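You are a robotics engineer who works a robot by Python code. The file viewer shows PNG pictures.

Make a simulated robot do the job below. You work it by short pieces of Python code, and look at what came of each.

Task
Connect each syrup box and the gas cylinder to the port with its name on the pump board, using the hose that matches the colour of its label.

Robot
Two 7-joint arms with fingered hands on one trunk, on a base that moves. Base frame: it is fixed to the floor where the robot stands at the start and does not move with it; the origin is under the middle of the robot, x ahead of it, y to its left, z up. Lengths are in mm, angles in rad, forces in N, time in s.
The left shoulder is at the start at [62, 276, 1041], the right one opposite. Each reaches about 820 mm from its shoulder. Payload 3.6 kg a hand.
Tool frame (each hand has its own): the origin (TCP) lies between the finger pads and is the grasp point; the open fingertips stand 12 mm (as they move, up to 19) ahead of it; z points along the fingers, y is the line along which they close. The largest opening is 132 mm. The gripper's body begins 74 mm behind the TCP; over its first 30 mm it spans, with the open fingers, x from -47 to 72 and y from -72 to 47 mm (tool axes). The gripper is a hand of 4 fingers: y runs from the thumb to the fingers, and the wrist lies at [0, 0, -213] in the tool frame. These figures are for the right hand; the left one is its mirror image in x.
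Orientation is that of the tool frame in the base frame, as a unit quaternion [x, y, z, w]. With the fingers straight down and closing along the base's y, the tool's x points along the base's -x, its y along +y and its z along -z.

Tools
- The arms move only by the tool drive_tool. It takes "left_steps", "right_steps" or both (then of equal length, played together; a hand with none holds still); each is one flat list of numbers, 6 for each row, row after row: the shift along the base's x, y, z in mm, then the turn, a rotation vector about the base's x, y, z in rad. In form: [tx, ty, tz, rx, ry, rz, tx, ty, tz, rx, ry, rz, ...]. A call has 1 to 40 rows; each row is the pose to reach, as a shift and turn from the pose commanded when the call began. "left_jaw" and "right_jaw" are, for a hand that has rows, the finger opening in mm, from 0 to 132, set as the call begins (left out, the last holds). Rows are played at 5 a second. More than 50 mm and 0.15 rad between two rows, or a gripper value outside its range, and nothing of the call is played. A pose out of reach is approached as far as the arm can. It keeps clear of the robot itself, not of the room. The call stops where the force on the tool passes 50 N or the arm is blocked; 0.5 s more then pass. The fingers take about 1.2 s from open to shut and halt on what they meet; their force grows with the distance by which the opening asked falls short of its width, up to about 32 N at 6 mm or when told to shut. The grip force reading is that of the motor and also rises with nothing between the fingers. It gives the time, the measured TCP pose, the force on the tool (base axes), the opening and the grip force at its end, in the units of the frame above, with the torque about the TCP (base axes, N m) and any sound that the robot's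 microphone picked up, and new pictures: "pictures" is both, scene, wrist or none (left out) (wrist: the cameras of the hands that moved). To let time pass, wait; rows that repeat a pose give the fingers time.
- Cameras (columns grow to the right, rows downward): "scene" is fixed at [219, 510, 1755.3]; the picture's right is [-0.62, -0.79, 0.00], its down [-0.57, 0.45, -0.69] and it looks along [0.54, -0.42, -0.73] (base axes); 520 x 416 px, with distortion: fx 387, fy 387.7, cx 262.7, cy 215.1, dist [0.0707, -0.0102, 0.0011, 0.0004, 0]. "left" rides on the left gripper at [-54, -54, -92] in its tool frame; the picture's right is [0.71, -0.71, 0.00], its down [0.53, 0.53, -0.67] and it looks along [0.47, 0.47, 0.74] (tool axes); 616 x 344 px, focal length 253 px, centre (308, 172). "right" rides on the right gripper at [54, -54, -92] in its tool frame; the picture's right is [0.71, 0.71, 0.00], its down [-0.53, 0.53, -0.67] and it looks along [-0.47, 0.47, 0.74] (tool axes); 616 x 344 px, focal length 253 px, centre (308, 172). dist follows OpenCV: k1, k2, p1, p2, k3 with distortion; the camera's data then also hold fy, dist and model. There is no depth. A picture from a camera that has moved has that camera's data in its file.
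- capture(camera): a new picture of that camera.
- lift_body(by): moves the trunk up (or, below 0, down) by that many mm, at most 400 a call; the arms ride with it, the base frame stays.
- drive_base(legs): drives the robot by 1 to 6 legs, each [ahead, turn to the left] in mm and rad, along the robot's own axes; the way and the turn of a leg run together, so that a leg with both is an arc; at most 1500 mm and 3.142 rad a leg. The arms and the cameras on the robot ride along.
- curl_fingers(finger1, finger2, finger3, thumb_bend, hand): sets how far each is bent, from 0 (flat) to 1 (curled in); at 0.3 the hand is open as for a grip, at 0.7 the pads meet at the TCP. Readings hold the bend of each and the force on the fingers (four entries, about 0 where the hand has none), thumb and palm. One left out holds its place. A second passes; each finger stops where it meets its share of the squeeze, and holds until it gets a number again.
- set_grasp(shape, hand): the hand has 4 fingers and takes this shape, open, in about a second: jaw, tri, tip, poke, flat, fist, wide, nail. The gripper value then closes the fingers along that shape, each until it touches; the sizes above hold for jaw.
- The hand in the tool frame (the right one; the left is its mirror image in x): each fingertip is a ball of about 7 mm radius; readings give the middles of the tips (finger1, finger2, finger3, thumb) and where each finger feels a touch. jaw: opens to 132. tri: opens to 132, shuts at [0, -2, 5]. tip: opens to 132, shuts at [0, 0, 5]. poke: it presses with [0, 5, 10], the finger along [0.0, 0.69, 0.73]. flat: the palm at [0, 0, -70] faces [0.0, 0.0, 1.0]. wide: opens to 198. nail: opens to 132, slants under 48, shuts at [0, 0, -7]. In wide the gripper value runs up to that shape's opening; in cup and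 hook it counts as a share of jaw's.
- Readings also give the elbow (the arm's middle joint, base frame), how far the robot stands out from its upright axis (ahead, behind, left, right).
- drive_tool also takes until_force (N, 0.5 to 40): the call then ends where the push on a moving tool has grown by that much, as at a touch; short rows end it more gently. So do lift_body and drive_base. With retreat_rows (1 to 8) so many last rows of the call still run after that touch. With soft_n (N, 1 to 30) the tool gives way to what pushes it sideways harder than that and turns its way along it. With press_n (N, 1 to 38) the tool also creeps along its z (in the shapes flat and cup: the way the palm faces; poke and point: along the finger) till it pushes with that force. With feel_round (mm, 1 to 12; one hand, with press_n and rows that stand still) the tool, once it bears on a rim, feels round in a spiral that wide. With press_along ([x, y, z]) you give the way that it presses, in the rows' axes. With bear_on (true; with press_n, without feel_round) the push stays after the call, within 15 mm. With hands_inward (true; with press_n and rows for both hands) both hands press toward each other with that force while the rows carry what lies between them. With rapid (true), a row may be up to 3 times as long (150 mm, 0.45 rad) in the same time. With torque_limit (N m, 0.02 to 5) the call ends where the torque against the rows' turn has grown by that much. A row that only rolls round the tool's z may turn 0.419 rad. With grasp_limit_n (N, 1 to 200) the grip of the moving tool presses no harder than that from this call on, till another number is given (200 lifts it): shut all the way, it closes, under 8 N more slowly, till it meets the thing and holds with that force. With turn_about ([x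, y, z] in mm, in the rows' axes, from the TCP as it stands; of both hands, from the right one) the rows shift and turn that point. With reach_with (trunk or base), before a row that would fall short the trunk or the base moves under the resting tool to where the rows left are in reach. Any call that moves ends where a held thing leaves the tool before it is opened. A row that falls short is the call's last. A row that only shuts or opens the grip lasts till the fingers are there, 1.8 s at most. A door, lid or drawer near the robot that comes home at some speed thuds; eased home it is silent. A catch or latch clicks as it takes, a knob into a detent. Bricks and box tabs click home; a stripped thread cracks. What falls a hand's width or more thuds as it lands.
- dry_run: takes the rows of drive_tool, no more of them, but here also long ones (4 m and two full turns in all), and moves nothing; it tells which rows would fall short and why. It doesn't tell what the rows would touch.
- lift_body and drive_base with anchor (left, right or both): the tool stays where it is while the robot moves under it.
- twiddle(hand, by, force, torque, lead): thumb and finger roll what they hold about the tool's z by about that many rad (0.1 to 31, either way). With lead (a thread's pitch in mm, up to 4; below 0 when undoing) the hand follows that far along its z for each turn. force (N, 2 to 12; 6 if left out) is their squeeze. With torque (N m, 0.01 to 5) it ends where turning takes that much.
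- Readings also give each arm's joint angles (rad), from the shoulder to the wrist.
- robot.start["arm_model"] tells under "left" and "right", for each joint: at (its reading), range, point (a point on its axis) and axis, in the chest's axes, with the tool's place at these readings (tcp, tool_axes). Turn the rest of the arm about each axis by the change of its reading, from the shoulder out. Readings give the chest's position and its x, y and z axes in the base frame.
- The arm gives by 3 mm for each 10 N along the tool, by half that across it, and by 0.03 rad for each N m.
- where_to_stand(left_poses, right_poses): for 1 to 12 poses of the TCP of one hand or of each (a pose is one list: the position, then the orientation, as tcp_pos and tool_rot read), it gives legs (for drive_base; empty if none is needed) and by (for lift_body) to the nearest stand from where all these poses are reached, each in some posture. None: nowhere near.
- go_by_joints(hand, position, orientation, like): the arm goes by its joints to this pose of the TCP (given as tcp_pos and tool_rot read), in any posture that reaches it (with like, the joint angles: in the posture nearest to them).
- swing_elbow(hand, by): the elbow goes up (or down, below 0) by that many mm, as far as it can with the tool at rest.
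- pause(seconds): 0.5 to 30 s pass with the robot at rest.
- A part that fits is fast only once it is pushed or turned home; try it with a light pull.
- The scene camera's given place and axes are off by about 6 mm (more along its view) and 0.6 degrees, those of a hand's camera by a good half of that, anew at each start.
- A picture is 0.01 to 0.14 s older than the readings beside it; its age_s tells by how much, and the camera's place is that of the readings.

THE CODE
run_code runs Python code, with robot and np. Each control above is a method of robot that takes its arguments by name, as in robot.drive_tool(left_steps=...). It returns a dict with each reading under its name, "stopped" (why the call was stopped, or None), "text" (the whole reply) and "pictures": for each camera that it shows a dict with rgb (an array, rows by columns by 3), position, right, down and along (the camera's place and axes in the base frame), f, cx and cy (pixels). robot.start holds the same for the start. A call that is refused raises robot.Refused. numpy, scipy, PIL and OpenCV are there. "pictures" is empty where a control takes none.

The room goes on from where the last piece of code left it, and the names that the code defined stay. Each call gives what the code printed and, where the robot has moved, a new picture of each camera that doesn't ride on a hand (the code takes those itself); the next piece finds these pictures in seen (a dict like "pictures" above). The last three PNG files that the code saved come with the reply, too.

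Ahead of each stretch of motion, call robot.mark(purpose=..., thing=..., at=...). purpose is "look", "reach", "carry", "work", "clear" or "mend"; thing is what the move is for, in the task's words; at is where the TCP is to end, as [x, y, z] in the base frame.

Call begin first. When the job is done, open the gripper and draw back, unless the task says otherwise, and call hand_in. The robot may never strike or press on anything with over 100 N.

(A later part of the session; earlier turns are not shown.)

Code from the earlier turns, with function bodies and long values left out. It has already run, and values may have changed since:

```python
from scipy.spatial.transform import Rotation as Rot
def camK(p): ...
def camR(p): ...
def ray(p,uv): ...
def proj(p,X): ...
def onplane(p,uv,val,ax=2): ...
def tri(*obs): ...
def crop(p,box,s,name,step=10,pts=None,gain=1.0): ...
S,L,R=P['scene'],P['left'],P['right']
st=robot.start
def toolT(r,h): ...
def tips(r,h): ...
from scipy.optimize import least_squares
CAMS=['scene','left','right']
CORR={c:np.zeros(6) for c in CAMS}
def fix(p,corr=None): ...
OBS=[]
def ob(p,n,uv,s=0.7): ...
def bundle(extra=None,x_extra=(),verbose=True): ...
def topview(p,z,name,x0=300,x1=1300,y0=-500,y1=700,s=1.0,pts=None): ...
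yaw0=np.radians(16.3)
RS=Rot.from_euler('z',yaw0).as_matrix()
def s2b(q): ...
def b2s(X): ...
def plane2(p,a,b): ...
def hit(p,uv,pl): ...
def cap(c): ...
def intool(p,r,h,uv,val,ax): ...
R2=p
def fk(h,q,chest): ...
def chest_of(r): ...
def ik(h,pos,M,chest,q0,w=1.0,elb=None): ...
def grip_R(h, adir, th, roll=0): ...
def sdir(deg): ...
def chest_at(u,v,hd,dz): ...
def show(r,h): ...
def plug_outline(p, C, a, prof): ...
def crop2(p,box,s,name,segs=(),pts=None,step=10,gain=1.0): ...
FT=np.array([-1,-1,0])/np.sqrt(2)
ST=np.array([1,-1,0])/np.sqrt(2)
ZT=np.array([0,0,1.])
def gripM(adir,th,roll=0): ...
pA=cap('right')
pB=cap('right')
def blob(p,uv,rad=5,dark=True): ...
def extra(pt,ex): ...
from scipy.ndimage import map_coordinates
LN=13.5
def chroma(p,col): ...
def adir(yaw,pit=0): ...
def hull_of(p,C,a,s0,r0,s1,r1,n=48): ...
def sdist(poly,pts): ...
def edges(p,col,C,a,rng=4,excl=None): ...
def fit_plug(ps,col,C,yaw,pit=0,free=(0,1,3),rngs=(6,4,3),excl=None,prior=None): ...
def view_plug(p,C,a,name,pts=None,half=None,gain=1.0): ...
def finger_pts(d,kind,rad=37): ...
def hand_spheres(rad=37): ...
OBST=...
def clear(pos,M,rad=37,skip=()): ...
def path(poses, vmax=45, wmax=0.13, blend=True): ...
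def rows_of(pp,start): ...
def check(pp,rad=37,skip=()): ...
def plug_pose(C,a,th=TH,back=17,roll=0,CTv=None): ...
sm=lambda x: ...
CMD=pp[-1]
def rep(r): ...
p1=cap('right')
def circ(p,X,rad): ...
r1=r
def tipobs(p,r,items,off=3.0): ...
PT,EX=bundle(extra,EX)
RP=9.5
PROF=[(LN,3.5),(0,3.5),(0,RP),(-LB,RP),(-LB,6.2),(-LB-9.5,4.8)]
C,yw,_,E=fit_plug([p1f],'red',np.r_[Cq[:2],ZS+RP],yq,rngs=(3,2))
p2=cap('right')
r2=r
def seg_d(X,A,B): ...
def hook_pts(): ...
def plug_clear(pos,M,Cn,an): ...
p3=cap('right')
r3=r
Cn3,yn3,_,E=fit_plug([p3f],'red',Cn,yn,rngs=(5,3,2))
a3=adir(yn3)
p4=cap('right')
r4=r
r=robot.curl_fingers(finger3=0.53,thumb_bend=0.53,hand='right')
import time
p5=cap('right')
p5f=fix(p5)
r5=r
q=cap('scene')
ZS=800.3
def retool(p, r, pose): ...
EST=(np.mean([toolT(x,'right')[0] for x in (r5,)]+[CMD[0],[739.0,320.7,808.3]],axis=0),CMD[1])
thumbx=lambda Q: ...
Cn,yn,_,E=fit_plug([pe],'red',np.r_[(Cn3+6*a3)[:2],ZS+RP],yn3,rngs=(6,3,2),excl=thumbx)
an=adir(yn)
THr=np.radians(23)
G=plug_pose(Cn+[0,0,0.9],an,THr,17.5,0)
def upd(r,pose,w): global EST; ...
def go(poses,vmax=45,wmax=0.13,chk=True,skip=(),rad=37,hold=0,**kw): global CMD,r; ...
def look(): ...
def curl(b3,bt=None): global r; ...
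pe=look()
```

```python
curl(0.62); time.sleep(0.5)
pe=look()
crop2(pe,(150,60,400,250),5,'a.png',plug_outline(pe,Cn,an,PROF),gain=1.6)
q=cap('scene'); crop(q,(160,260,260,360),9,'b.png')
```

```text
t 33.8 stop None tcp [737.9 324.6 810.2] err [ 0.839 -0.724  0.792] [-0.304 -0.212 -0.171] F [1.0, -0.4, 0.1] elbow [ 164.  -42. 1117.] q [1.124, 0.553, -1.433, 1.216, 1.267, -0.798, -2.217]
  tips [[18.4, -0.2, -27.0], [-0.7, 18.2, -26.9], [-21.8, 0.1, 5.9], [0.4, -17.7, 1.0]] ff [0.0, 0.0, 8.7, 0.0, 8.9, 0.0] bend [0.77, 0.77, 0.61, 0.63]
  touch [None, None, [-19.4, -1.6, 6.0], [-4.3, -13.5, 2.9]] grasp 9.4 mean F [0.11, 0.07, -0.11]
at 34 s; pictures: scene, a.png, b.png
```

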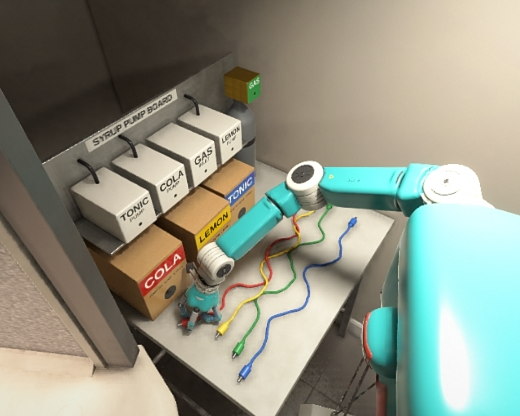

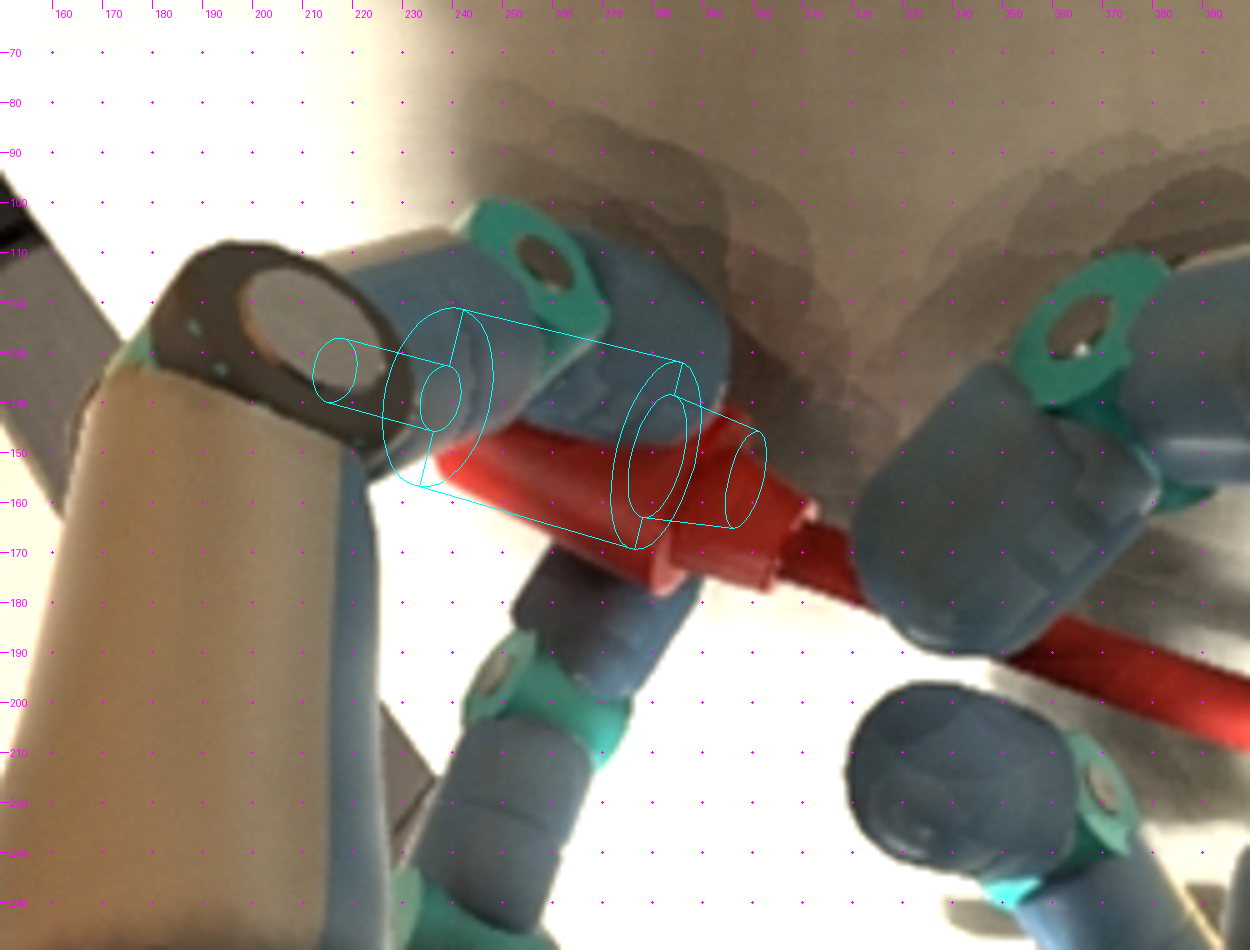

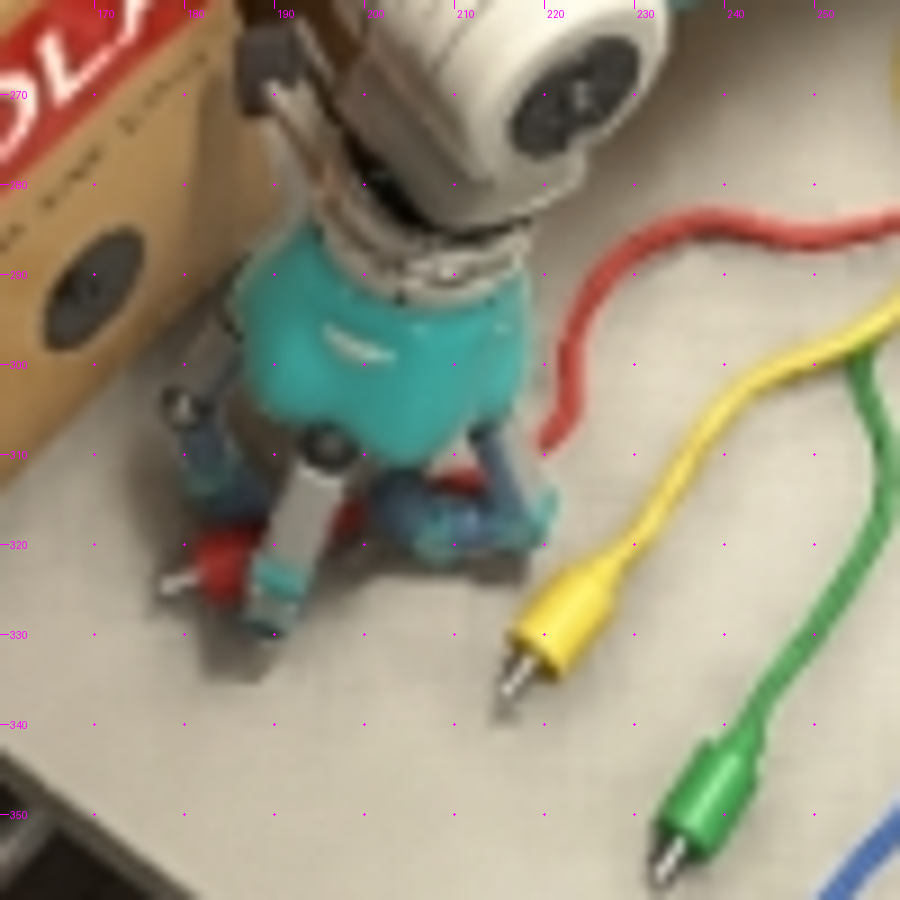

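```python
def ell_ext(p,C,a,s,rad):
    # the two silhouette ends of the rim at station s (upper, lower in the picture)
    c=C+a*s; v=c-p['position']; vp=v-a*(v@a); d=np.linalg.norm(vp); n=np.cross(a,vp)/d; k=rad/d
    e=[c+rad*(sg*n*np.sqrt(1-k*k)-vp/d*k) for sg in(1,-1)]; uv=proj(p,e); return uv[np.argsort(uv[:,1])]
def pline(P2,A,B): 
    d=(B-A)/np.linalg.norm(B-A); return (P2[...,0]-A[0])*d[1]-(P2[...,1]-A[1])*d[0]
sc=cap('scene'); scf=fix(sc)
crop2(pe,(220,120,330,195),11,'a.png',gain=1.6)
crop2(scf,(170,310,200,340),30,'b.png',plug_outline(scf,Cn,an,PROF),gain=1.3,step=5)
scq=fix(q)
```

```text
at 34 s; pictures: a.png, b.png
```

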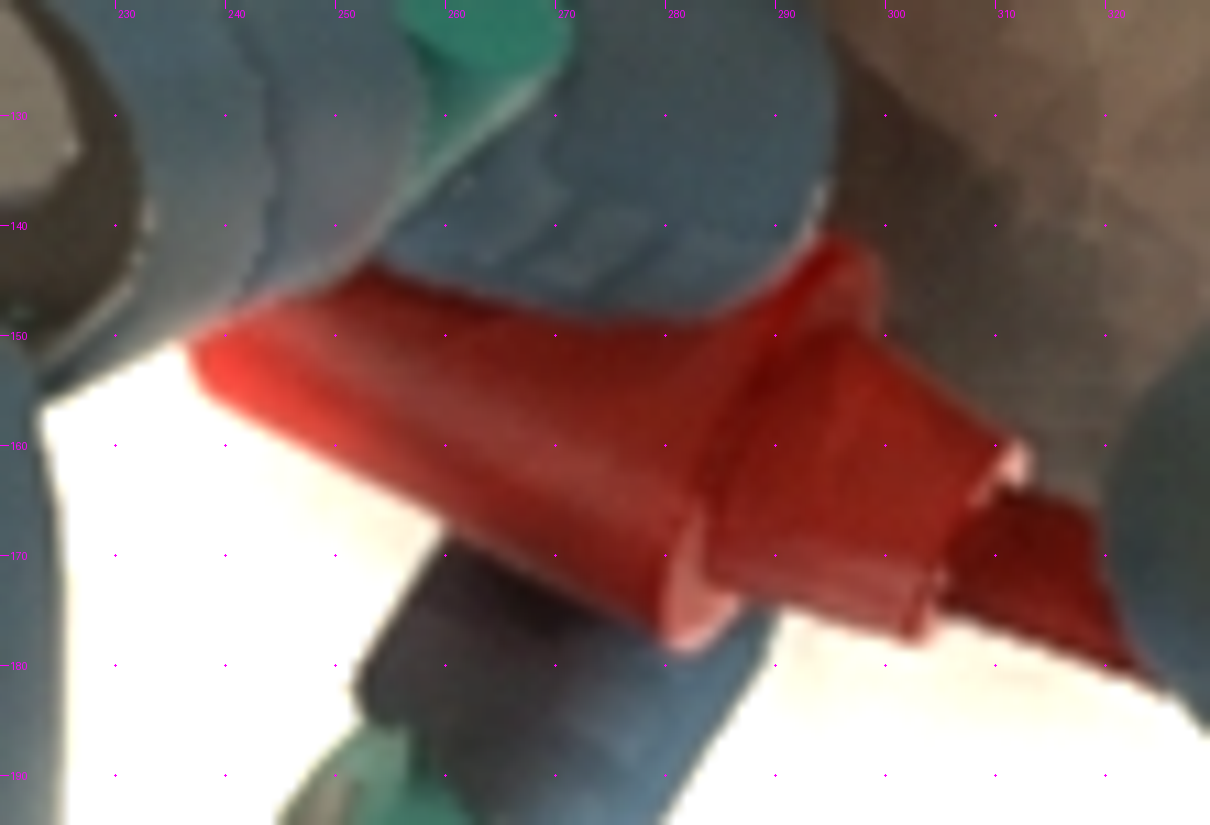

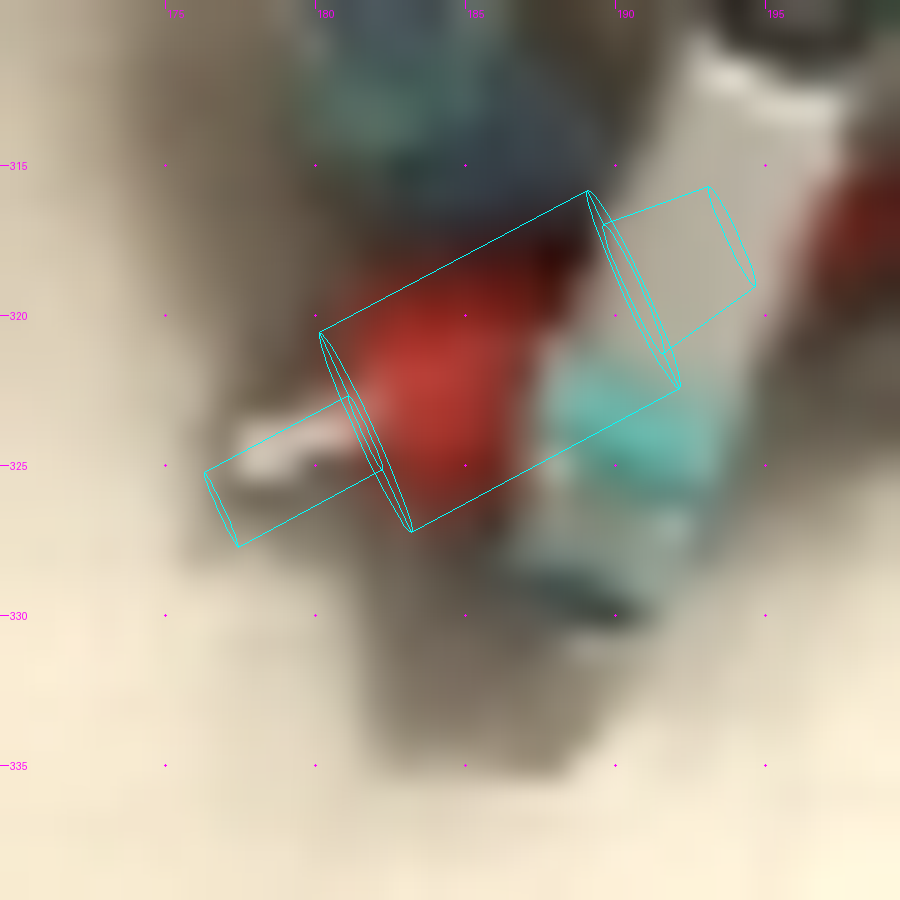

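```python
DIM=dict(RP=9.5,LB=25.5,r1=6.2,r2=4.8,LS=9.5)
def model_polys(p,C,a,D=None):
    D=D or DIM
    return [hull_of(p,C,a,0,D['RP'],-D['LB'],D['RP'],64),hull_of(p,C,a,-D['LB'],D['r1'],-D['LB']-D['LS'],D['r2'],64)]
def sd_model(p,C,a,Q,D=None):
    return np.min([sdist(h,Q) for h in model_polys(p,C,a,D)],axis=0)
def nchroma(p,col):
    im=p['rgb'].astype(float); return chroma(p,col)
def edges2(p,col,C,a,rng=4,excl=None):
    polys=model_polys(p,C,a); ch=chroma(p,col); lum=p['rgb'].astype(float); out=[]; t=np.arange(-rng,rng+.01,.25)
    hose=hull_of(p,C,a,-DIM['LB']-DIM['LS']+0.5,4.3,-DIM['LB']-DIM['LS']-10,5)
    for k,H in enumerate(polys):
        Hc=np.r_[H,H[:1]]; d=np.r_[0,np.cumsum(np.linalg.norm(np.diff(Hc,axis=0),axis=1))]
        ss=np.arange(0,d[-1],1.5); f=lambda s:np.c_[np.interp(s%d[-1],d,Hc[:,0]),np.interp(s%d[-1],d,Hc[:,1])]
        Q=f(ss); T=f(ss+.5)-f(ss-.5); N=np.c_[T[:,1],-T[:,0]]; N/=np.linalg.norm(N,axis=1)[:,None]; N*=np.sign(((Q-H.mean(0))*N).sum(1))[:,None]
        keep=(sdist(polys[1-k],Q+N*1.5)>1.5)&(sdist(hose,Q+N*1.5)>1.5)
        if (p['position']-C)@a>0: keep&=sdist(hull_of(p,C,a,0,4,LN,4),Q)>1.5
        if excl is not None: keep&=~excl(Q)
        for q,n in zip(Q[keep],N[keep]):
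            xy=(q+np.outer(t,n))[:,::-1].T
            pr=map_coordinates(ch,xy,order=1,mode='nearest'); g=pr[:-4]-pr[4:]; i=int(np.argmax(g))
            if g[i]<5 or i in(0,len(g)-1): continue
            # refine on the sharper brightness edge where there is one
            rgb=np.array([map_coordinates(lum[...,c],xy,order=1,mode='nearest') for c in range(3)]); gg=np.linalg.norm(rgb[:,:-4]-rgb[:,4:],axis=0)
            lo,hi=max(0,i-4),min(len(g),i+5); j=lo+int(np.argmax(gg[lo:hi]))
            lo,hi=max(0,j-4),min(len(g),j+5); w=np.clip(gg[lo:hi]-gg[j]*.5,0,None)
            out.append(q+n*((w*(t[lo:hi]+.5)).sum()/w.sum()))
    return np.array(out)
def numjac(res,h=.05): return lambda y:np.array([(res(y+h*e)-res(y-h*e))/(2*h) for e in np.eye(len(y))]).T
# calibrate dims on clear views (plug on the shelf)
for pf,C0,y0 in [(fix(p3),Cn3,yn3),(fix(p1),C,yw)]:
    C0=np.r_[C0[:2],ZS+9.5]; C0,y0,_,_=fit_plug([pf],'red',C0,y0,rngs=(4,3))
    E=edges2(pf,'red',C0,adir(y0),3,excl=lambda Q:(Q[:,0]<238)&(Q[:,1]<135))
    def res(y):
        D=dict(zip(DIM,np.array(list(DIM.values()))+y[3:8]*.5)); return sd_model(pf,C0+[y[0],y[1],0],adir(y0+y[2]*.02),E,D)
    s=least_squares(res,np.zeros(8),jac=numjac(res),loss='soft_l1',f_scale=.4); print(dict(zip(DIM,(np.array(list(DIM.values()))+s.x[3:8]*.5).round(2))),len(E),np.sqrt(np.mean(s.fun**2)))
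```

```text
fit red [740.893 354.18  809.8  ] yaw 86.6 pit 0.0 bias 0.35 n [67] rms 0.61
{'RP': np.float64(9.77), 'LB': np.float64(24.25), 'r1': np.float64(6.93), 'r2': np.float64(4.91), 'LS': np.float64(9.64)} 117 0.4041821817756275
fit red [741.272 357.739 809.8  ] yaw 87.9 pit 0.0 bias 0.18 n [67] rms 0.35
{'RP': np.float64(9.81), 'LB': np.float64(24.89), 'r1': np.float64(7.05), 'r2': np.float64(5.03), 'LS': np.float64(9.92)} 97 0.28738729541051794
at 34 s; pictures: none, as the robot has not moved
```

```python
DIM=dict(RP=9.9,LB=24.8,r1=7.0,r2=5.0,LS=9.9); RP=9.9;LB=24.8;ZS=800.1;LN=14
PROF=[(LN,3.5),(0,3.5),(0,RP),(-LB,RP),(-LB,7),(-LB-9.9,5)]
def polyx(*polys,m=1.5):
    return lambda Q:np.any([sdist(np.array(pl,float),Q)<m for pl in polys],axis=0)
def rim_d(p,C,a,s,rad,Q):
    return np.abs(sdist(hull_of(p,C,a,s,rad,s+1e-3,rad,96),Q))
def fit5(p,col,C,a,excl,rngs=(5,3,2.5),more=None,rim=None,sig=(4,0.25),E0=None):
    x=np.r_[C,np.arctan2(a[1],a[0]),np.arcsin(a[2])]; x0=x.copy(); sc=np.array([1,1,1,.03,.03])
    for k,rng in enumerate(rngs):
        E=edges2(p,col,x[:3],adir(*x[3:]),rng,excl) if (k or E0 is None) else np.array(E0,float)
        def res(y):
            z=x+y*sc; aa=adir(*z[3:]); rr=[sd_model(p,z[:3],aa,E)/1.0,(z[:3]-x0[:3])/sig[0]*.5,(z[3:]-x0[3:])/sig[1]*.5]
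            if rim is not None: rr.append(rim_d(p,z[:3],aa,-LB,RP,np.array(rim,float)))
            if more is not None: rr.append(np.ravel(more(z[:3],aa)))
            return np.concatenate(rr)
        s=least_squares(res,np.zeros(5),jac=numjac(res),loss='soft_l1',f_scale=.5); x=x+s.x*sc
    print('fit5',x[:3],'yaw %.1f pit %.1f'%tuple(np.degrees(x[3:])),'n',len(E),'rms %.2f'%np.sqrt(np.mean(s.fun[:len(E)]**2)),'rest',s.fun[len(E)+5:].round(1))
    return x[:3],adir(*x[3:]),E
thumb=[(200,100),(200,160),(225,156),(238,150),(253,143),(275,149),(287,147),(294,139),(296,100)]
E0=[(238,155),(245,159.5),(260,167.3),(275,175),(281.5,178.8),(286,175),(295,176),(303,178),(312.5,160),(304,154),(299.5,145),(296,141),(236.5,151.5)]
Ch,ah,E=fit5(pe,'red',Cn,adir(yn-0.2),polyx(thumb),E0=E0,rim=[(280,174),(281.5,166.5),(285,156),(290,146.5)])
crop2(pe,(200,105,330,195),9,'a.png',plug_outline(pe,Ch,ah,PROF),gain=1.6,pts=E)
crop2(scf,(170,310,200,340),30,'b.png',plug_outline(scf,Ch,ah,PROF),gain=1.3,step=5)
B3=np.c_[FT,ST,ZT]
def intoolp(Ch,ah,pose=None):
    pose=pose or EST
    Ct=(Ch-pose[0])@pose[1]; at=ah@pose[1]; d=at@B3
    print('face',Ct@B3,'theta %.1f skew %.1f'%(np.degrees(np.arctan2(d[2],d[0])),np.degrees(np.arcsin(d[1]))))
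    for i in (2,3):
        X=np.array(r['right_fingertips'][i])-Ct; print('  tip',i,'axial %.1f dist %.1f'%(X@at,np.linalg.norm(X-at*(X@at))))
    return Ct,at
Ct,at=intoolp(Ch,ah)
```

```text
fit5 [741.097 353.769 808.542] yaw 72.3 pit -4.5 n 68 rms 0.35 rest [0.9 0.8 0.1 1.2]
face [26.168  0.475 12.155] theta 27.6 skew 10.7
  tip 2 axial -15.2 dist 13.4
  tip 3 axial -14.9 dist 15.8
at 34 s; pictures: a.png, b.png
```

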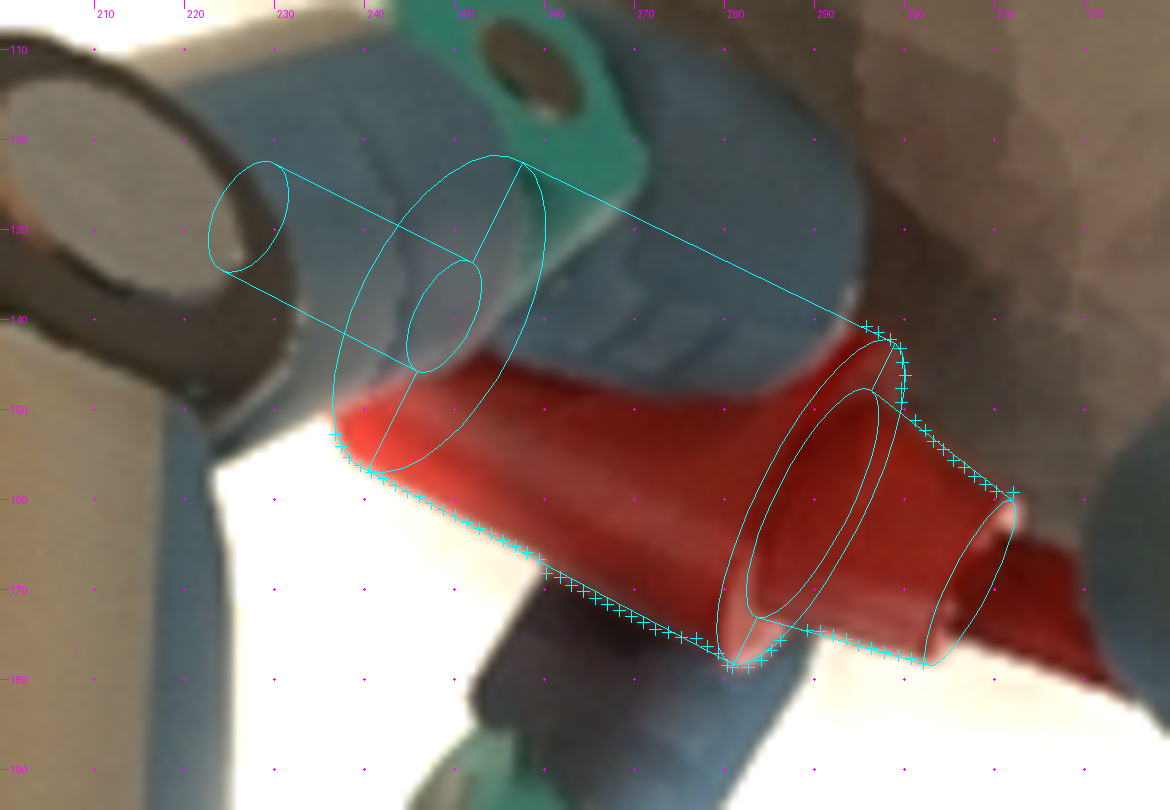

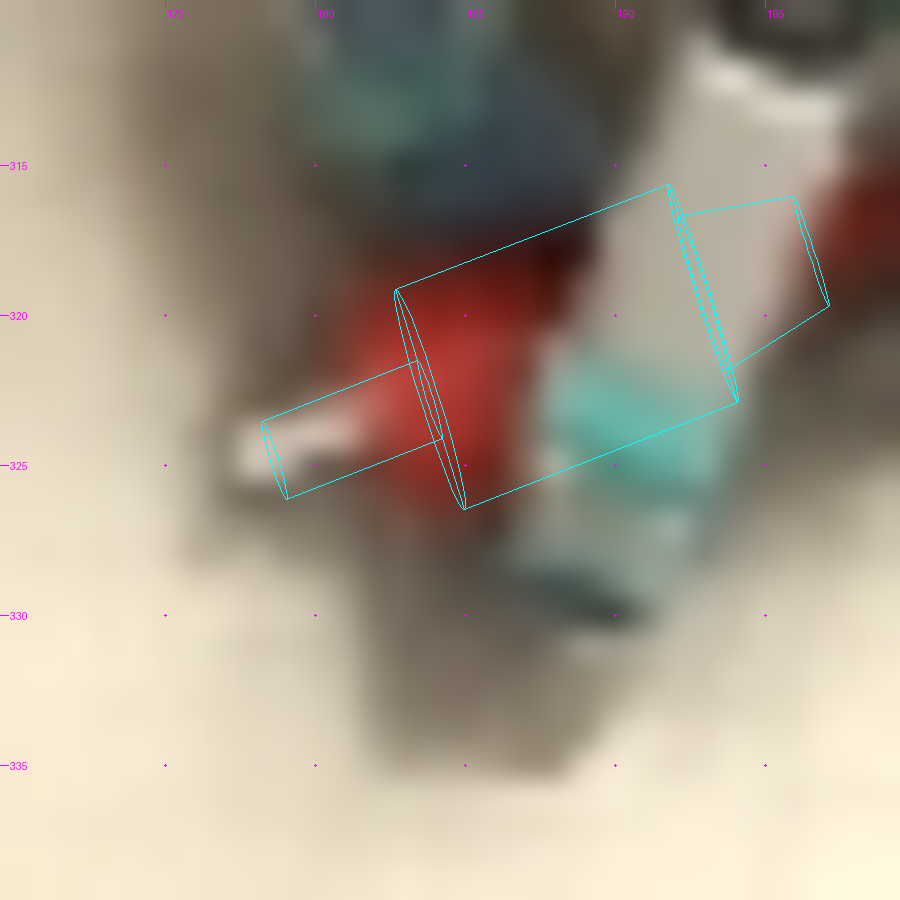

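```python
pnow=cap('right')
for n,p_,r_ in [('R',R,st),('p1',p1,r1),('p2',p2,r2),('p3',p3,r3),('p4',p4,r4),('p5',p5,r5),('now',pnow,r)]:
    t,M=toolT(r_,'right'); 
    Rn=np.array([[.7071,.7071,0],[-.5262,.5262,-.668],[-.4724,.4724,.7441]]).T
    print(n,(p_['position']-t)@M,np.degrees(Rot.from_matrix(Rn.T@M.T@camR(p_)).as_rotvec()))
print(CORR['right'])
```

```text
R [ 52.486 -55.114 -93.006] [ 0.002 -0.012 -0.109]
p1 [ 54.168 -54.715 -93.135] [-0.005 -0.046 -0.088]
p2 [ 56.097 -54.469 -91.606] [ 0.094 -0.112  0.095]
p3 [ 55.246 -52.407 -92.902] [-0.095  0.094  0.074]
p4 [ 53.437 -54.059 -92.89 ] [ 0.066 -0.04  -0.013]
p5 [ 56.042 -55.225 -92.801] [0.122 0.082 0.133]
now [ 56.274 -52.979 -93.094] [-0.03  -0.     0.035]
[ 1.942  3.348 -1.267 -0.001  0.001 -0.001]
at 34 s; pictures: none, as the robot has not moved
```

```python
CAMP=np.array([54.3,-54.2,-92.5]); U,_,Vt=np.linalg.svd(Rn); CAMR=U@Vt
def pose_of(p,r=None):
    M=camR(p)@CAMR.T; t=p['position']-M@CAMP
    if r is not None:
        t2,M2=toolT(r,'right'); M=Rot.from_matrix([M,M2]).mean().as_matrix(); t=(p['position']-M@CAMP+t2)/2
    return t,M
def repose(p,pose):
    q=dict(p); q['position']=pose[0]+pose[1]@CAMP; q['right'],q['down'],q['along']=(pose[1]@CAMR).T; return q
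start_pose=(np.array([463.9,-128.9,1088.4]),np.diag([-1.,1,-1])@Rot.from_rotvec([0,0,0]).as_matrix())
ps=[pose_of(R,st),pose_of(R2)]; start_pose=(np.mean([ps[0][0],ps[1][0],[464,-129.1,1087.4],[463.7,-129.2,1088],[463.5,-129.3,1088.5]],0),ps[0][1]); print(start_pose[0])
newp={id(R):repose(R,start_pose),id(R2):repose(R2,start_pose),id(p1):repose(p1,pose_of(p1,r1))}
pa=pose_of(pA); newp[id(pA)]=repose(pA,((pa[0]+[465.8,-129.4,1286.8])/2,pa[1]))
pb=pose_of(pB); newp[id(pB)]=repose(pB,((pb[0]+[667.2,255.0,1289.0])/2,pb[1]))
OBS[:]=[o for o in OBS if not(o[0]['cam']=='right' and not isinstance(o[1],str))]
OBS[:]=[(newp.get(id(o[0]),o[0]),)+o[1:] for o in OBS]
I0=repose(p1,(np.zeros(3),np.eye(3)))   # the hand camera in the tool frame
def tipo(X,dv,uv,s,off=3.0): ob(I0,np.array(X,float)-off*np.array(dv)/np.linalg.norm(dv),uv,s)
tipo((-37,0,5.4),(.4,0,.9),(257.3,188.7),1.5);tipo((0,-37,5.4),(0,.4,.9),(241.5,98.5),2);tipo((18.4,0,-27),(-.9,0,-.44),(343,167.5),2.5);tipo((0,18.4,-27),(0,-.9,-.44),(337,214),2.5)
tipo((0,72.5,5),(0,.33,.94),(388.5,216.7),1.2);tipo((-72.5,0,5),(-.33,0,.94),(223.7,216.5),1.2)
for p_,C0,y0 in [(repose(p2,pose_of(p2,r2)),[741,356,810],1.52),(repose(p3,pose_of(p3,r3)),[741,356,810],1.52)]:
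    pf=fix(p_); Cq,yq,_,E=fit_plug([pf],'red',np.array(C0,float),y0,rngs=(6,4,3,2)); ob(p_,'p_redL',proj(pf,Cq-12.4*adir(yq)),1.6)
def extra(pt,ex):
    r=[]
    for n,X in pt.items():
        if n.startswith('s_'): r.append((X[2]-ex[0])/0.5)
        if n.startswith('p_'): r.append((X[2]-ex[0]-RP)/0.7)
    nrm=np.array([np.cos(ex[1]),np.sin(ex[1]),0])
    for n in ('TONICpump','GASinlet','LEMONpump'):
        r.append((pt[n]-pt['COLApump'])@nrm/0.5); r.append((pt[n][2]-pt['COLApump'][2])/0.5)
    r.append((pt['COLAbox'][2]-pt['LEMONbox'][2])/1); r.append((pt['TONICbox'][2]-pt['LEMONbox'][2])/1)
    r.append((ex[1]-yaw0)/0.01); r.append((ex[0]-800.3)/0.8)
    return r
# mirror-symmetric finger discs fix the sideways offset
_b=bundle
def symres(co):
    c=fix(I0,co); out=[]
    for (ua,ub) in [((452,107),(158,105.5)),((448,46),(161,44))]:
        o,v=ray(c,ua); A=o+v*(-8-o[1])/v[1]; B=np.array([-A[1],-A[0],A[2]]); out+=list((proj(c,B)-ub)/[1.5,2])
    return out
def bundle(extra=None,x_extra=(),verbose=True):
    names=sorted({o[1] for o in OBS if isinstance(o[1],str)})
    X0=[]
    for n in names:
        oo=[(fix(o[0]),o[2]) for o in OBS if isinstance(o[1],str) and o[1]==n]
        X0.append(PT[n] if n in PT else tri(*oo)[0])
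    x0=np.r_[np.concatenate([CORR[c] for c in CAMS]),np.ravel(X0),x_extra]
    def unpack(x): return {c:x[6*i:6*i+6] for i,c in enumerate(CAMS)},dict(zip(names,x[18:18+3*len(names)].reshape(-1,3))),x[18+3*len(names):]
    def res(x):
        co,pt,ex=unpack(x); r=[]; cache={}
        for p,n,uv,s in OBS:
            if id(p) not in cache: cache[id(p)]=fix(p,co)
            r+=list((proj(cache[id(p)],pt[n] if isinstance(n,str) else n)-uv)/s)
        r+=list(co['scene']/[4,4,7,.008,.008,.008])+list(co['left']/[2.5,2.5,3.5,.005,.005,.005])+list(co['right']/[2.5,2.5,3.5,.005,.005,.005])+symres(co)
        return np.array(r+list(extra(pt,ex)))
    sol=least_squares(res,x0,x_scale=np.r_[[1,1,1,.002,.002,.002]*3,np.ones(len(x0)-19),.002],loss='soft_l1',f_scale=2)
    co,pt,ex=unpack(sol.x); CORR.update(co); rr=res(sol.x)
    for c in CAMS: print(c,co[c][:3],np.degrees(co[c][3:]))
    for i,o in enumerate(OBS):
        if np.abs(rr[2*i:2*i+2]).max()>1.8: print('  big',o[0]['cam'],o[1],rr[2*i:2*i+2]*o[3])
    print('ex',ex,'cost',sol.cost); return pt,ex
PT,EX=bundle(extra,EX)
for n in PT:
    if n[0].isupper() or n=='p_redL': print(n,PT[n],b2s(PT[n]))
def look():
    p=cap('right'); p['meas']=pose_of(p,r); return fix(repose(p,EST))
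pe=look(); print(pe['meas'][0]-EST[0])
Ch,ah,E=fit5(pe,'red',Ch,ah,polyx(thumb),E0=E0,rim=[(280,174),(281.5,166.5),(285,156),(290,146.5)])
Ct,at=intoolp(Ch,ah); scf=fix(sc)
crop2(scf,(170,310,200,340),30,'b.png',plug_outline(scf,Ch,ah,PROF),gain=1.3,step=5)
```

```text
[ 464.431 -129.38  1087.999]
fit red [741.927 355.29  810.   ] yaw 87.0 pit 0.0 bias -0.40 n [67] rms 0.22
fit red [741.478 355.308 810.   ] yaw 86.5 pit 0.0 bias -0.34 n [64] rms 0.24
scene [ 0.525 -1.166  2.158] [-0.046  0.643  0.563]
left [ 3.822 -4.828  2.953] [ 0.031  0.148 -0.011]
right [ 0.658  3.854 -2.036] [-0.023  0.103 -0.01 ]
  big scene [ 535.99  -128.99  1082.656] [1.305 1.007]
ex [799.79    0.286] cost 30.446954384418586
COLAbox [822.434 341.501 845.49 ] [390.426 271.848 845.49 ]
COLApump [ 928.075  226.538 1059.416] [ 459.554  131.856 1059.416]
GASinlet [ 962.087  110.893 1059.417] [ 459.741   11.314 1059.417]
GASreg [1076.955 -152.512 1148.959] [ 496.063 -273.743 1148.959]
LEMONbox [864.972 160.907 845.632] [380.567  86.575 845.632]
LEMONpump [ 995.824   -3.81  1059.419] [ 459.929 -108.248 1059.419]
TONICbox [937.114  14.36  845.589] [408.678 -74.33  845.589]
TONICpump [ 894.224  341.547 1059.395] [ 459.343  251.743 1059.395]
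p_redL [739.98  345.322 809.564] [312.358 298.658 809.564]
[ 0.868 -1.784  0.521]
fit5 [741.012 356.931 809.948] yaw 72.2 pit -4.6 n 68 rms 0.36 rest [0.9 0.8 0.1 1.2]
face [29.598  0.009 12.081] theta 27.6 skew 10.8
  tip 2 axial -18.1 dist 12.4
  tip 3 axial -17.8 dist 16.5
at 34 s; pictures: b.png
```

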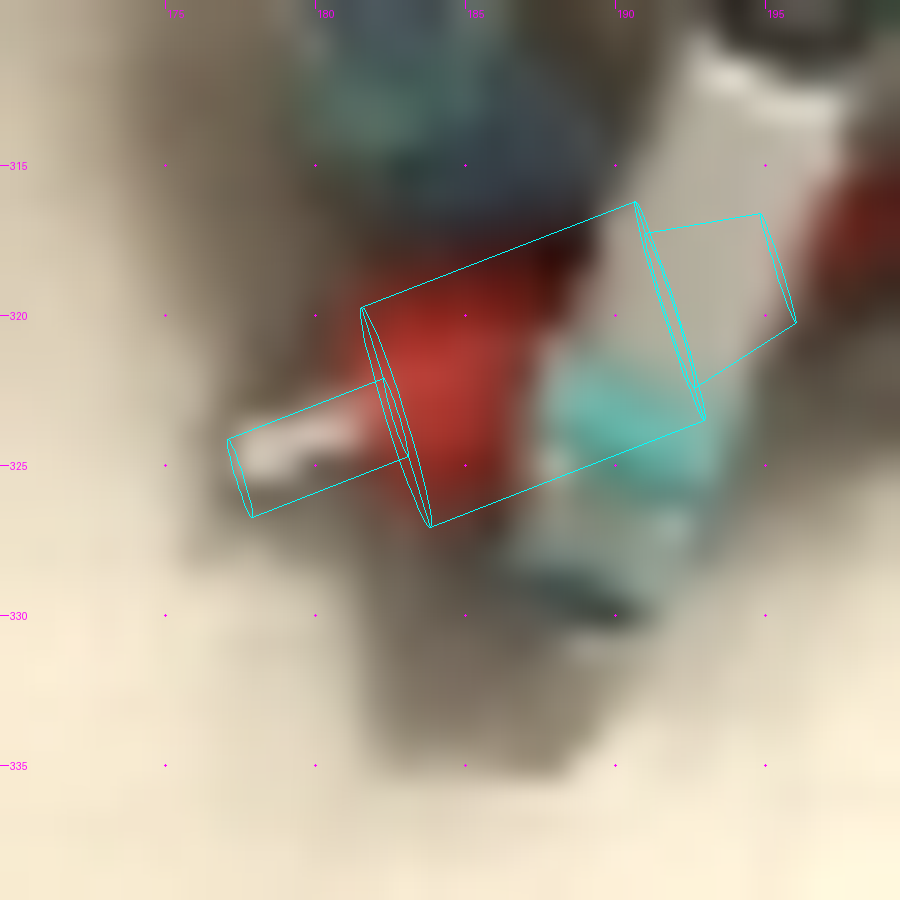

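```python
def hold_pose(Cw,aw,Ct,at,roll=0):
    aw=np.array(aw,float); dn=np.array([0,0,-1.]); dn=dn-aw*(dn@aw); dn/=np.linalg.norm(dn); dn=Rot.from_rotvec(aw*roll).apply(dn)
    zt=ZT-at*(ZT@at); zt/=np.linalg.norm(zt)
    M=np.c_[aw,dn,np.cross(aw,dn)]@np.c_[at,zt,np.cross(at,zt)].T
    return np.array(Cw)-M@Ct,M
NORM={n:sdir(0) for n in PT if n[0].isupper()}; NORM['COLAbox']=sdir(-0.5); NORM['LEMONbox']=sdir(0.3)
OBST.update({'shelf':((0,-375,770),(700,375,ZS)),'cola':((390.4,196,ZS),(620,346,978)),'lemon':((380.5,12,ZS),(620,161,978)),'tonic':((408.6,-149,ZS),(640,1,978)),'pumps':((459.5,-200,1025),(640,345,1135)),'reg':((496,-315,1118),(590,-232,1205))})
def port_pose(n,gap,roll=0,off=(0,0,0)):
    # gap: from the nipple's tip to the port face
    return hold_pose(PT[n]-NORM[n]*(gap+LN)+np.array(off),NORM[n],Ct,at,roll)
print('seated',clear(*port_pose('COLAbox',-LN),rad=20))
W=port_pose('COLAbox',55)
up=(EST[0]+[0,0,22]-RS[:,0]*3,EST[1])
robot.mark(purpose="carry",thing="red hose's plug to the COLA box",at=[float(v) for v in port_pose('COLAbox',-LN)[0]])
go([up,W],vmax=18,wmax=0.11,rad=20)
pe=look(); sc=cap('scene'); scf=fix(sc)
Cw,aw=EST[0]+EST[1]@Ct,EST[1]@at
crop2(pe,(80,60,400,250),4,'a.png',plug_outline(pe,Cw,aw,PROF),gain=1.3,pts=proj(pe,PT['COLAbox']),step=20)
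crop2(scf,(150,270,230,340),12,'b.png',plug_outline(scf,Cw,aw,PROF),gain=1.3,pts=proj(scf,PT['COLAbox']))
```

```text
seated {'shelf': (np.float64(36.0), 22), 'cola': (np.float64(2.4), 25), 'lemon': (np.float64(38.1), 0), 'tonic': (np.float64(182.3), 0), 'pumps': (np.float64(127.5), 2), 'reg': (np.float64(465.7), 0), 'cyl': (np.float64(414.9), 0), 'wall': (np.float64(547.0), 0), 'post': (np.float64(96.2), 5), 'board': (np.float64(237.0), 25)}
rows 13 {'shelf': (12.1, 'sph', 22, 'row', 0), 'cola': (8.5, 'sph', 0, 'row', 0), 'lemon': (34.2, 'sph', 0, 'row', 2)}
t 36.8 stop None tcp [727.5 308.2 843.4] err [-0.147 -0.026  0.33 ] [-0.11   0.078 -0.008] F [0.5, 0.9, 0.5] elbow [ 157.   -9. 1113.] q [1.133, 0.45, -1.379, 1.405, 0.74, -1.349, -0.902]
  tips [[18.4, -0.2, -27.0], [-0.7, 18.2, -26.9], [-20.8, -0.1, 5.0], [-0.5, -18.4, 0.0]] ff [0.0, 0.0, 9.5, 0.0, 9.5, 0.0] bend [0.77, 0.77, 0.61, 0.61]
at 37 s; pictures: scene, a.png, b.png
```

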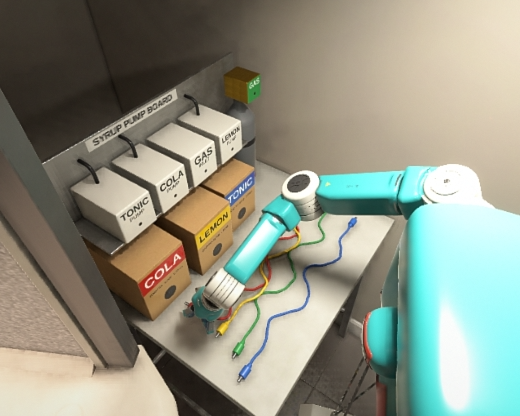

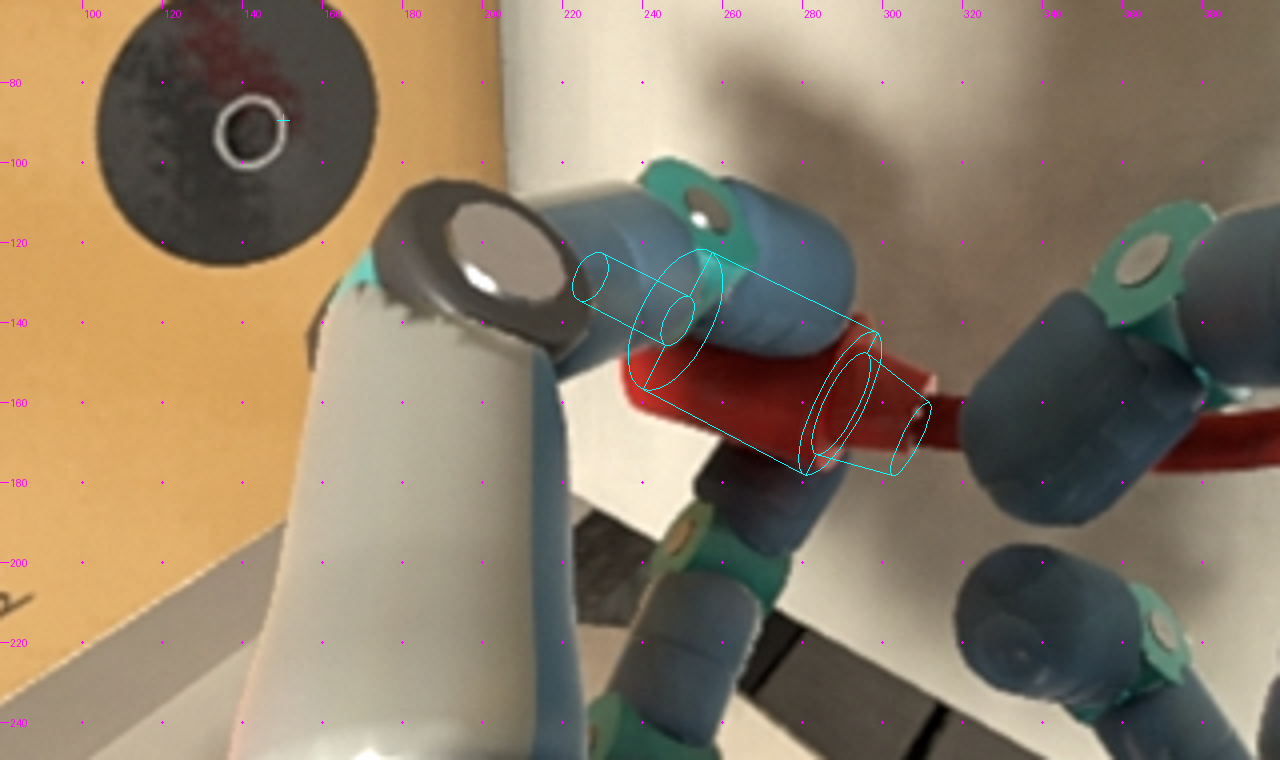

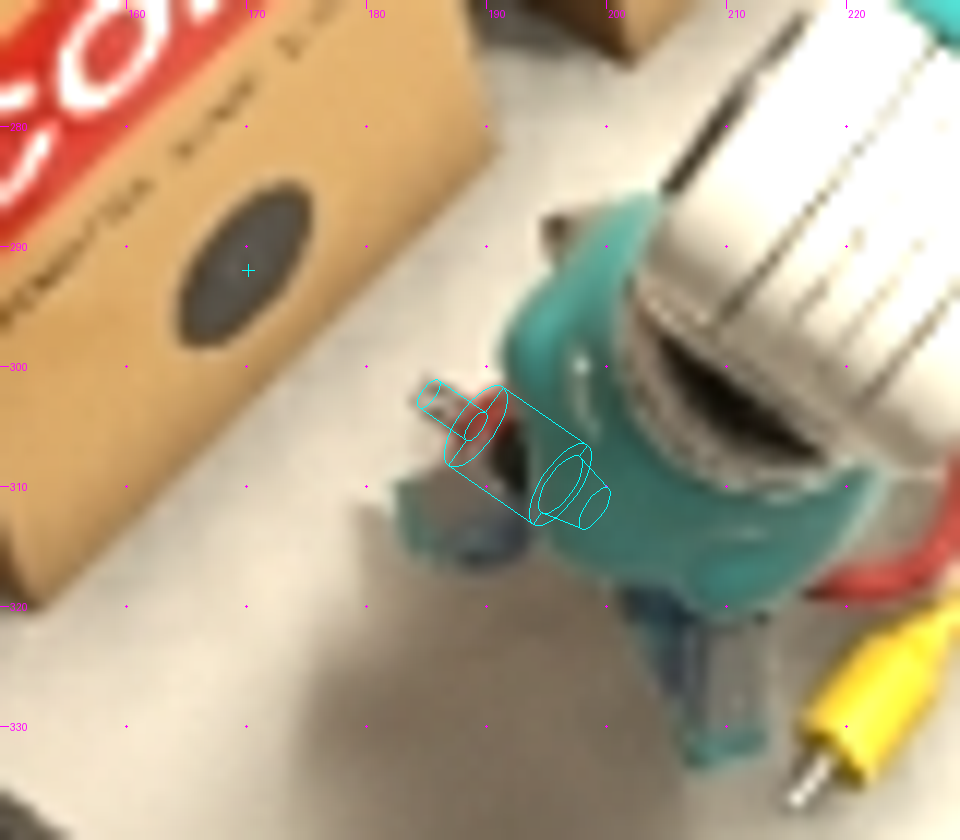

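```python
crop2(pe,(215,120,330,195),10,'a.png',gain=1.7)
crop2(pe,(95,40,215,135),10,'b.png',gain=1.5)
```

```text
at 37 s; pictures: a.png, b.png
```

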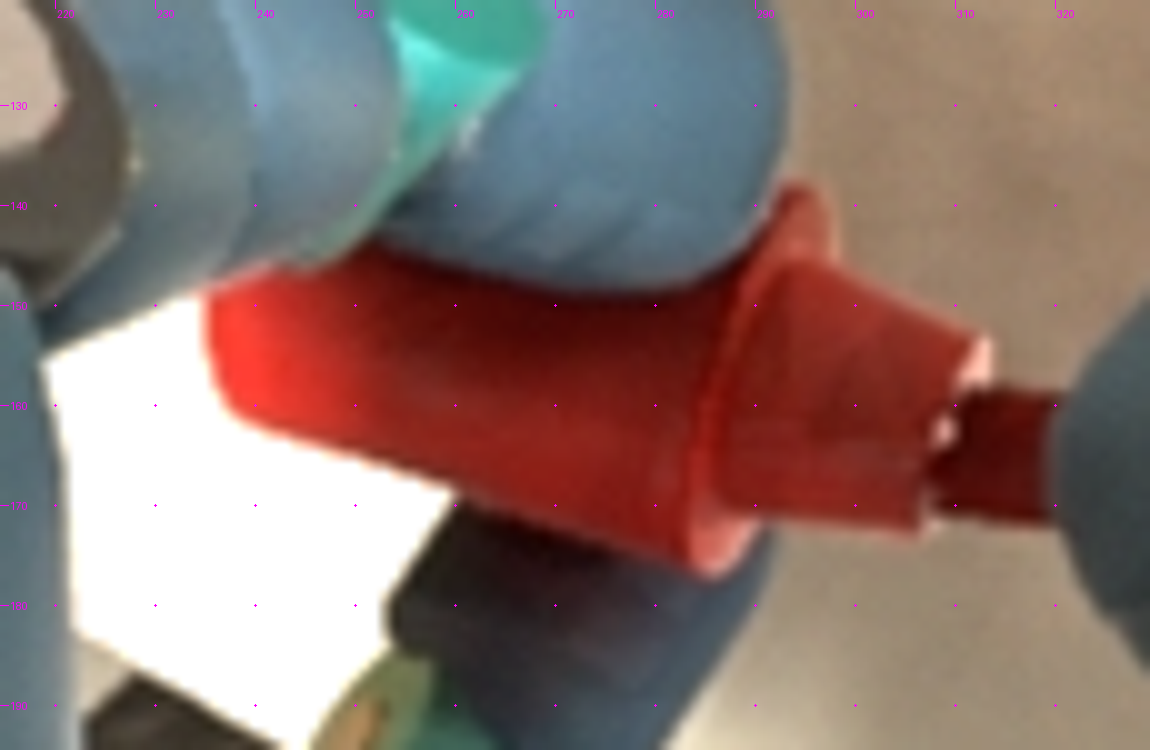

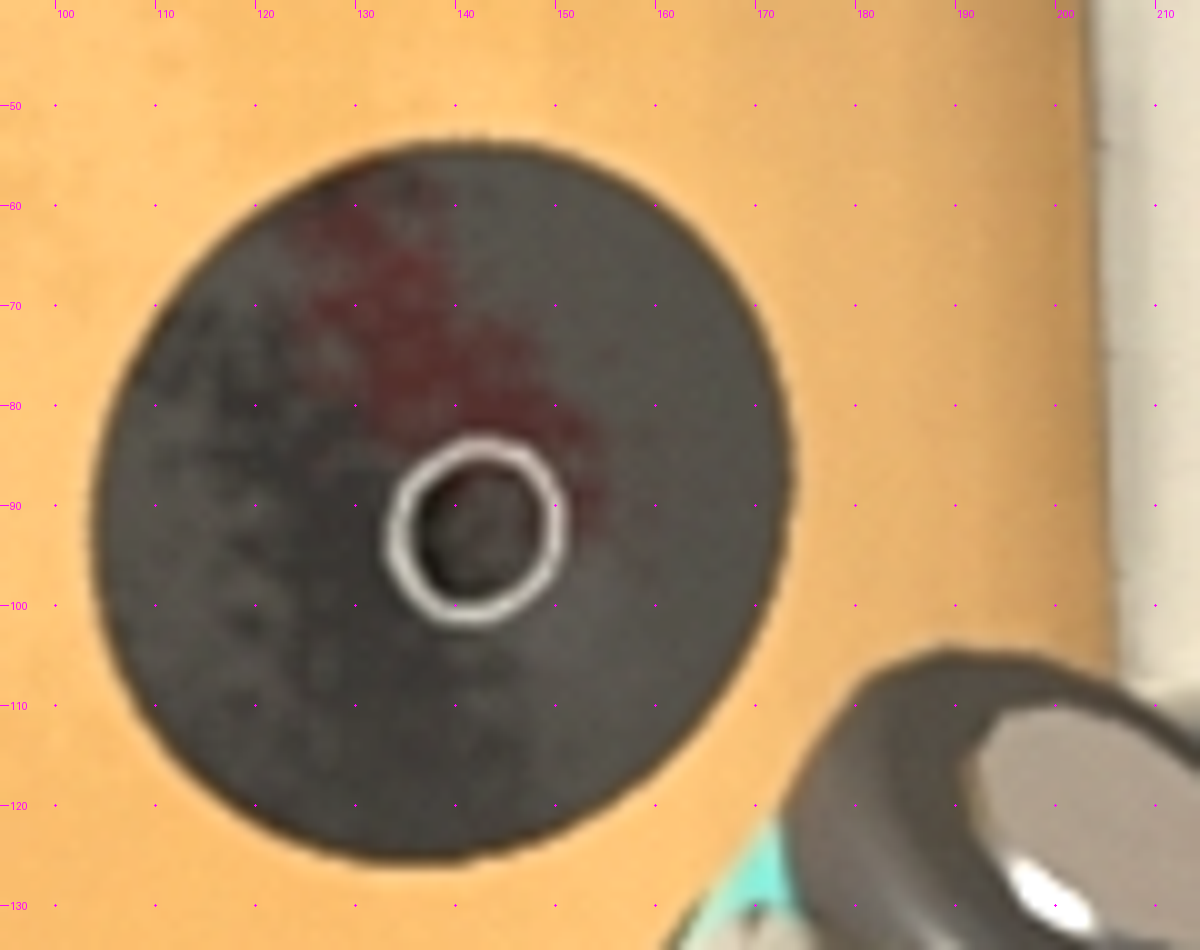

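```python
print(pe['meas'][0]-EST[0])
def raw(p):  # undo the mount correction for the bundle
    return repose(p,EST)
pw=raw(pe)
print('tri S',tri((fix(S),(170.238,292.15)),(pe,(142.1,92.5))), 'tri pB',tri((fix(newp[id(pB)]),(239.3,64.3)),(pe,(142.1,92.5))))
print('foot',[b2s(onplane(pe,uv,ZS)) for uv in [(203.7,42),(206,103),(200,189)]])
ob(pw,'COLAbox',(142.1,92.5),1.3)
PT,EX=bundle(extra,EX)
for n in PT:
    if n[0].isupper() or n=='p_redL': print(n,PT[n],b2s(PT[n]))
pe=fix(pw); print(proj(pe,PT['COLAbox']))
thumb=[(200,100),(200,160),(219,155),(236,148),(252,143),(275,149),(287,146),(292,137),(294,100)]
E0=[(235,152),(237,159.5),(242,163.5),(260,168.6),(275,173.5),(285.5,177),(289,173),(298,172.5),(306.5,173.2),(313,153.5),(305,149.5),(298,142),(295,138)]
Cw,aw,E=fit5(pe,'red',Cw,aw,polyx(thumb),E0=E0,rim=[(283,172),(284,162),(286.5,151),(290,143)])
Ct,at=intoolp(Cw,aw); print('dir in shelf',aw@RS)
crop2(pe,(200,105,330,195),9,'a.png',plug_outline(pe,Cw,aw,PROF),gain=1.6,pts=E)
scf=fix(sc); crop2(scf,(175,292,205,322),30,'b.png',plug_outline(scf,Cw,aw,PROF),gain=1.0,step=5)
```

```text
[-0.334 -0.759  0.366]
tri S (array([820.923, 341.815, 849.971]), [1.7, 1.7]) tri pB (array([820.699, 339.503, 852.24 ]), [0.1, 0.1])
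foot [array([392.823, 253.201, 800.1  ]), array([394.209, 298.091, 800.1  ]), array([410.323, 405.782, 800.1  ])]
scene [ 1.02  -1.038  2.019] [-0.011  0.62   0.636]
left [ 3.934 -4.75   2.82 ] [ 0.046  0.072 -0.034]
right [ 0.712  3.634 -2.057] [-0.094  0.088 -0.053]
ex [800.125   0.286] cost 34.76136835926829
COLAbox [822.137 341.5   849.818] [390.14  271.931 849.818]
COLApump [ 927.472  226.647 1060.69 ] [ 459.006  132.13  1060.69 ]
GASinlet [ 961.485  110.878 1060.699] [ 459.16    11.468 1060.699]
GASreg [1075.935 -152.322 1150.191] [ 495.138 -273.275 1150.191]
LEMONbox [863.133 160.057 849.091] [378.564  86.275 849.091]
LEMONpump [ 995.147   -3.739 1060.696] [ 459.299 -107.99  1060.696]
TONICbox [935.609  14.847 848.768] [407.371 -73.44  848.768]
TONICpump [ 893.78   341.358 1060.69 ] [ 458.864  251.687 1060.69 ]
p_redL [740.266 345.282 809.945] [312.622 298.539 809.945]
[144.01  92.19]
fit5 [755.803 324.679 847.652] yaw 22.0 pit 7.6 n 75 rms 0.41 rest [0.8 0.8 0.1 0.2]
face [31.239 -1.631 10.443] theta 19.4 skew 5.3
  tip 2 axial -18.5 dist 11.3
  tip 3 axial -18.9 dist 16.6
dir in shelf [0.986 0.098 0.132]
at 37 s; pictures: a.png, b.png
```

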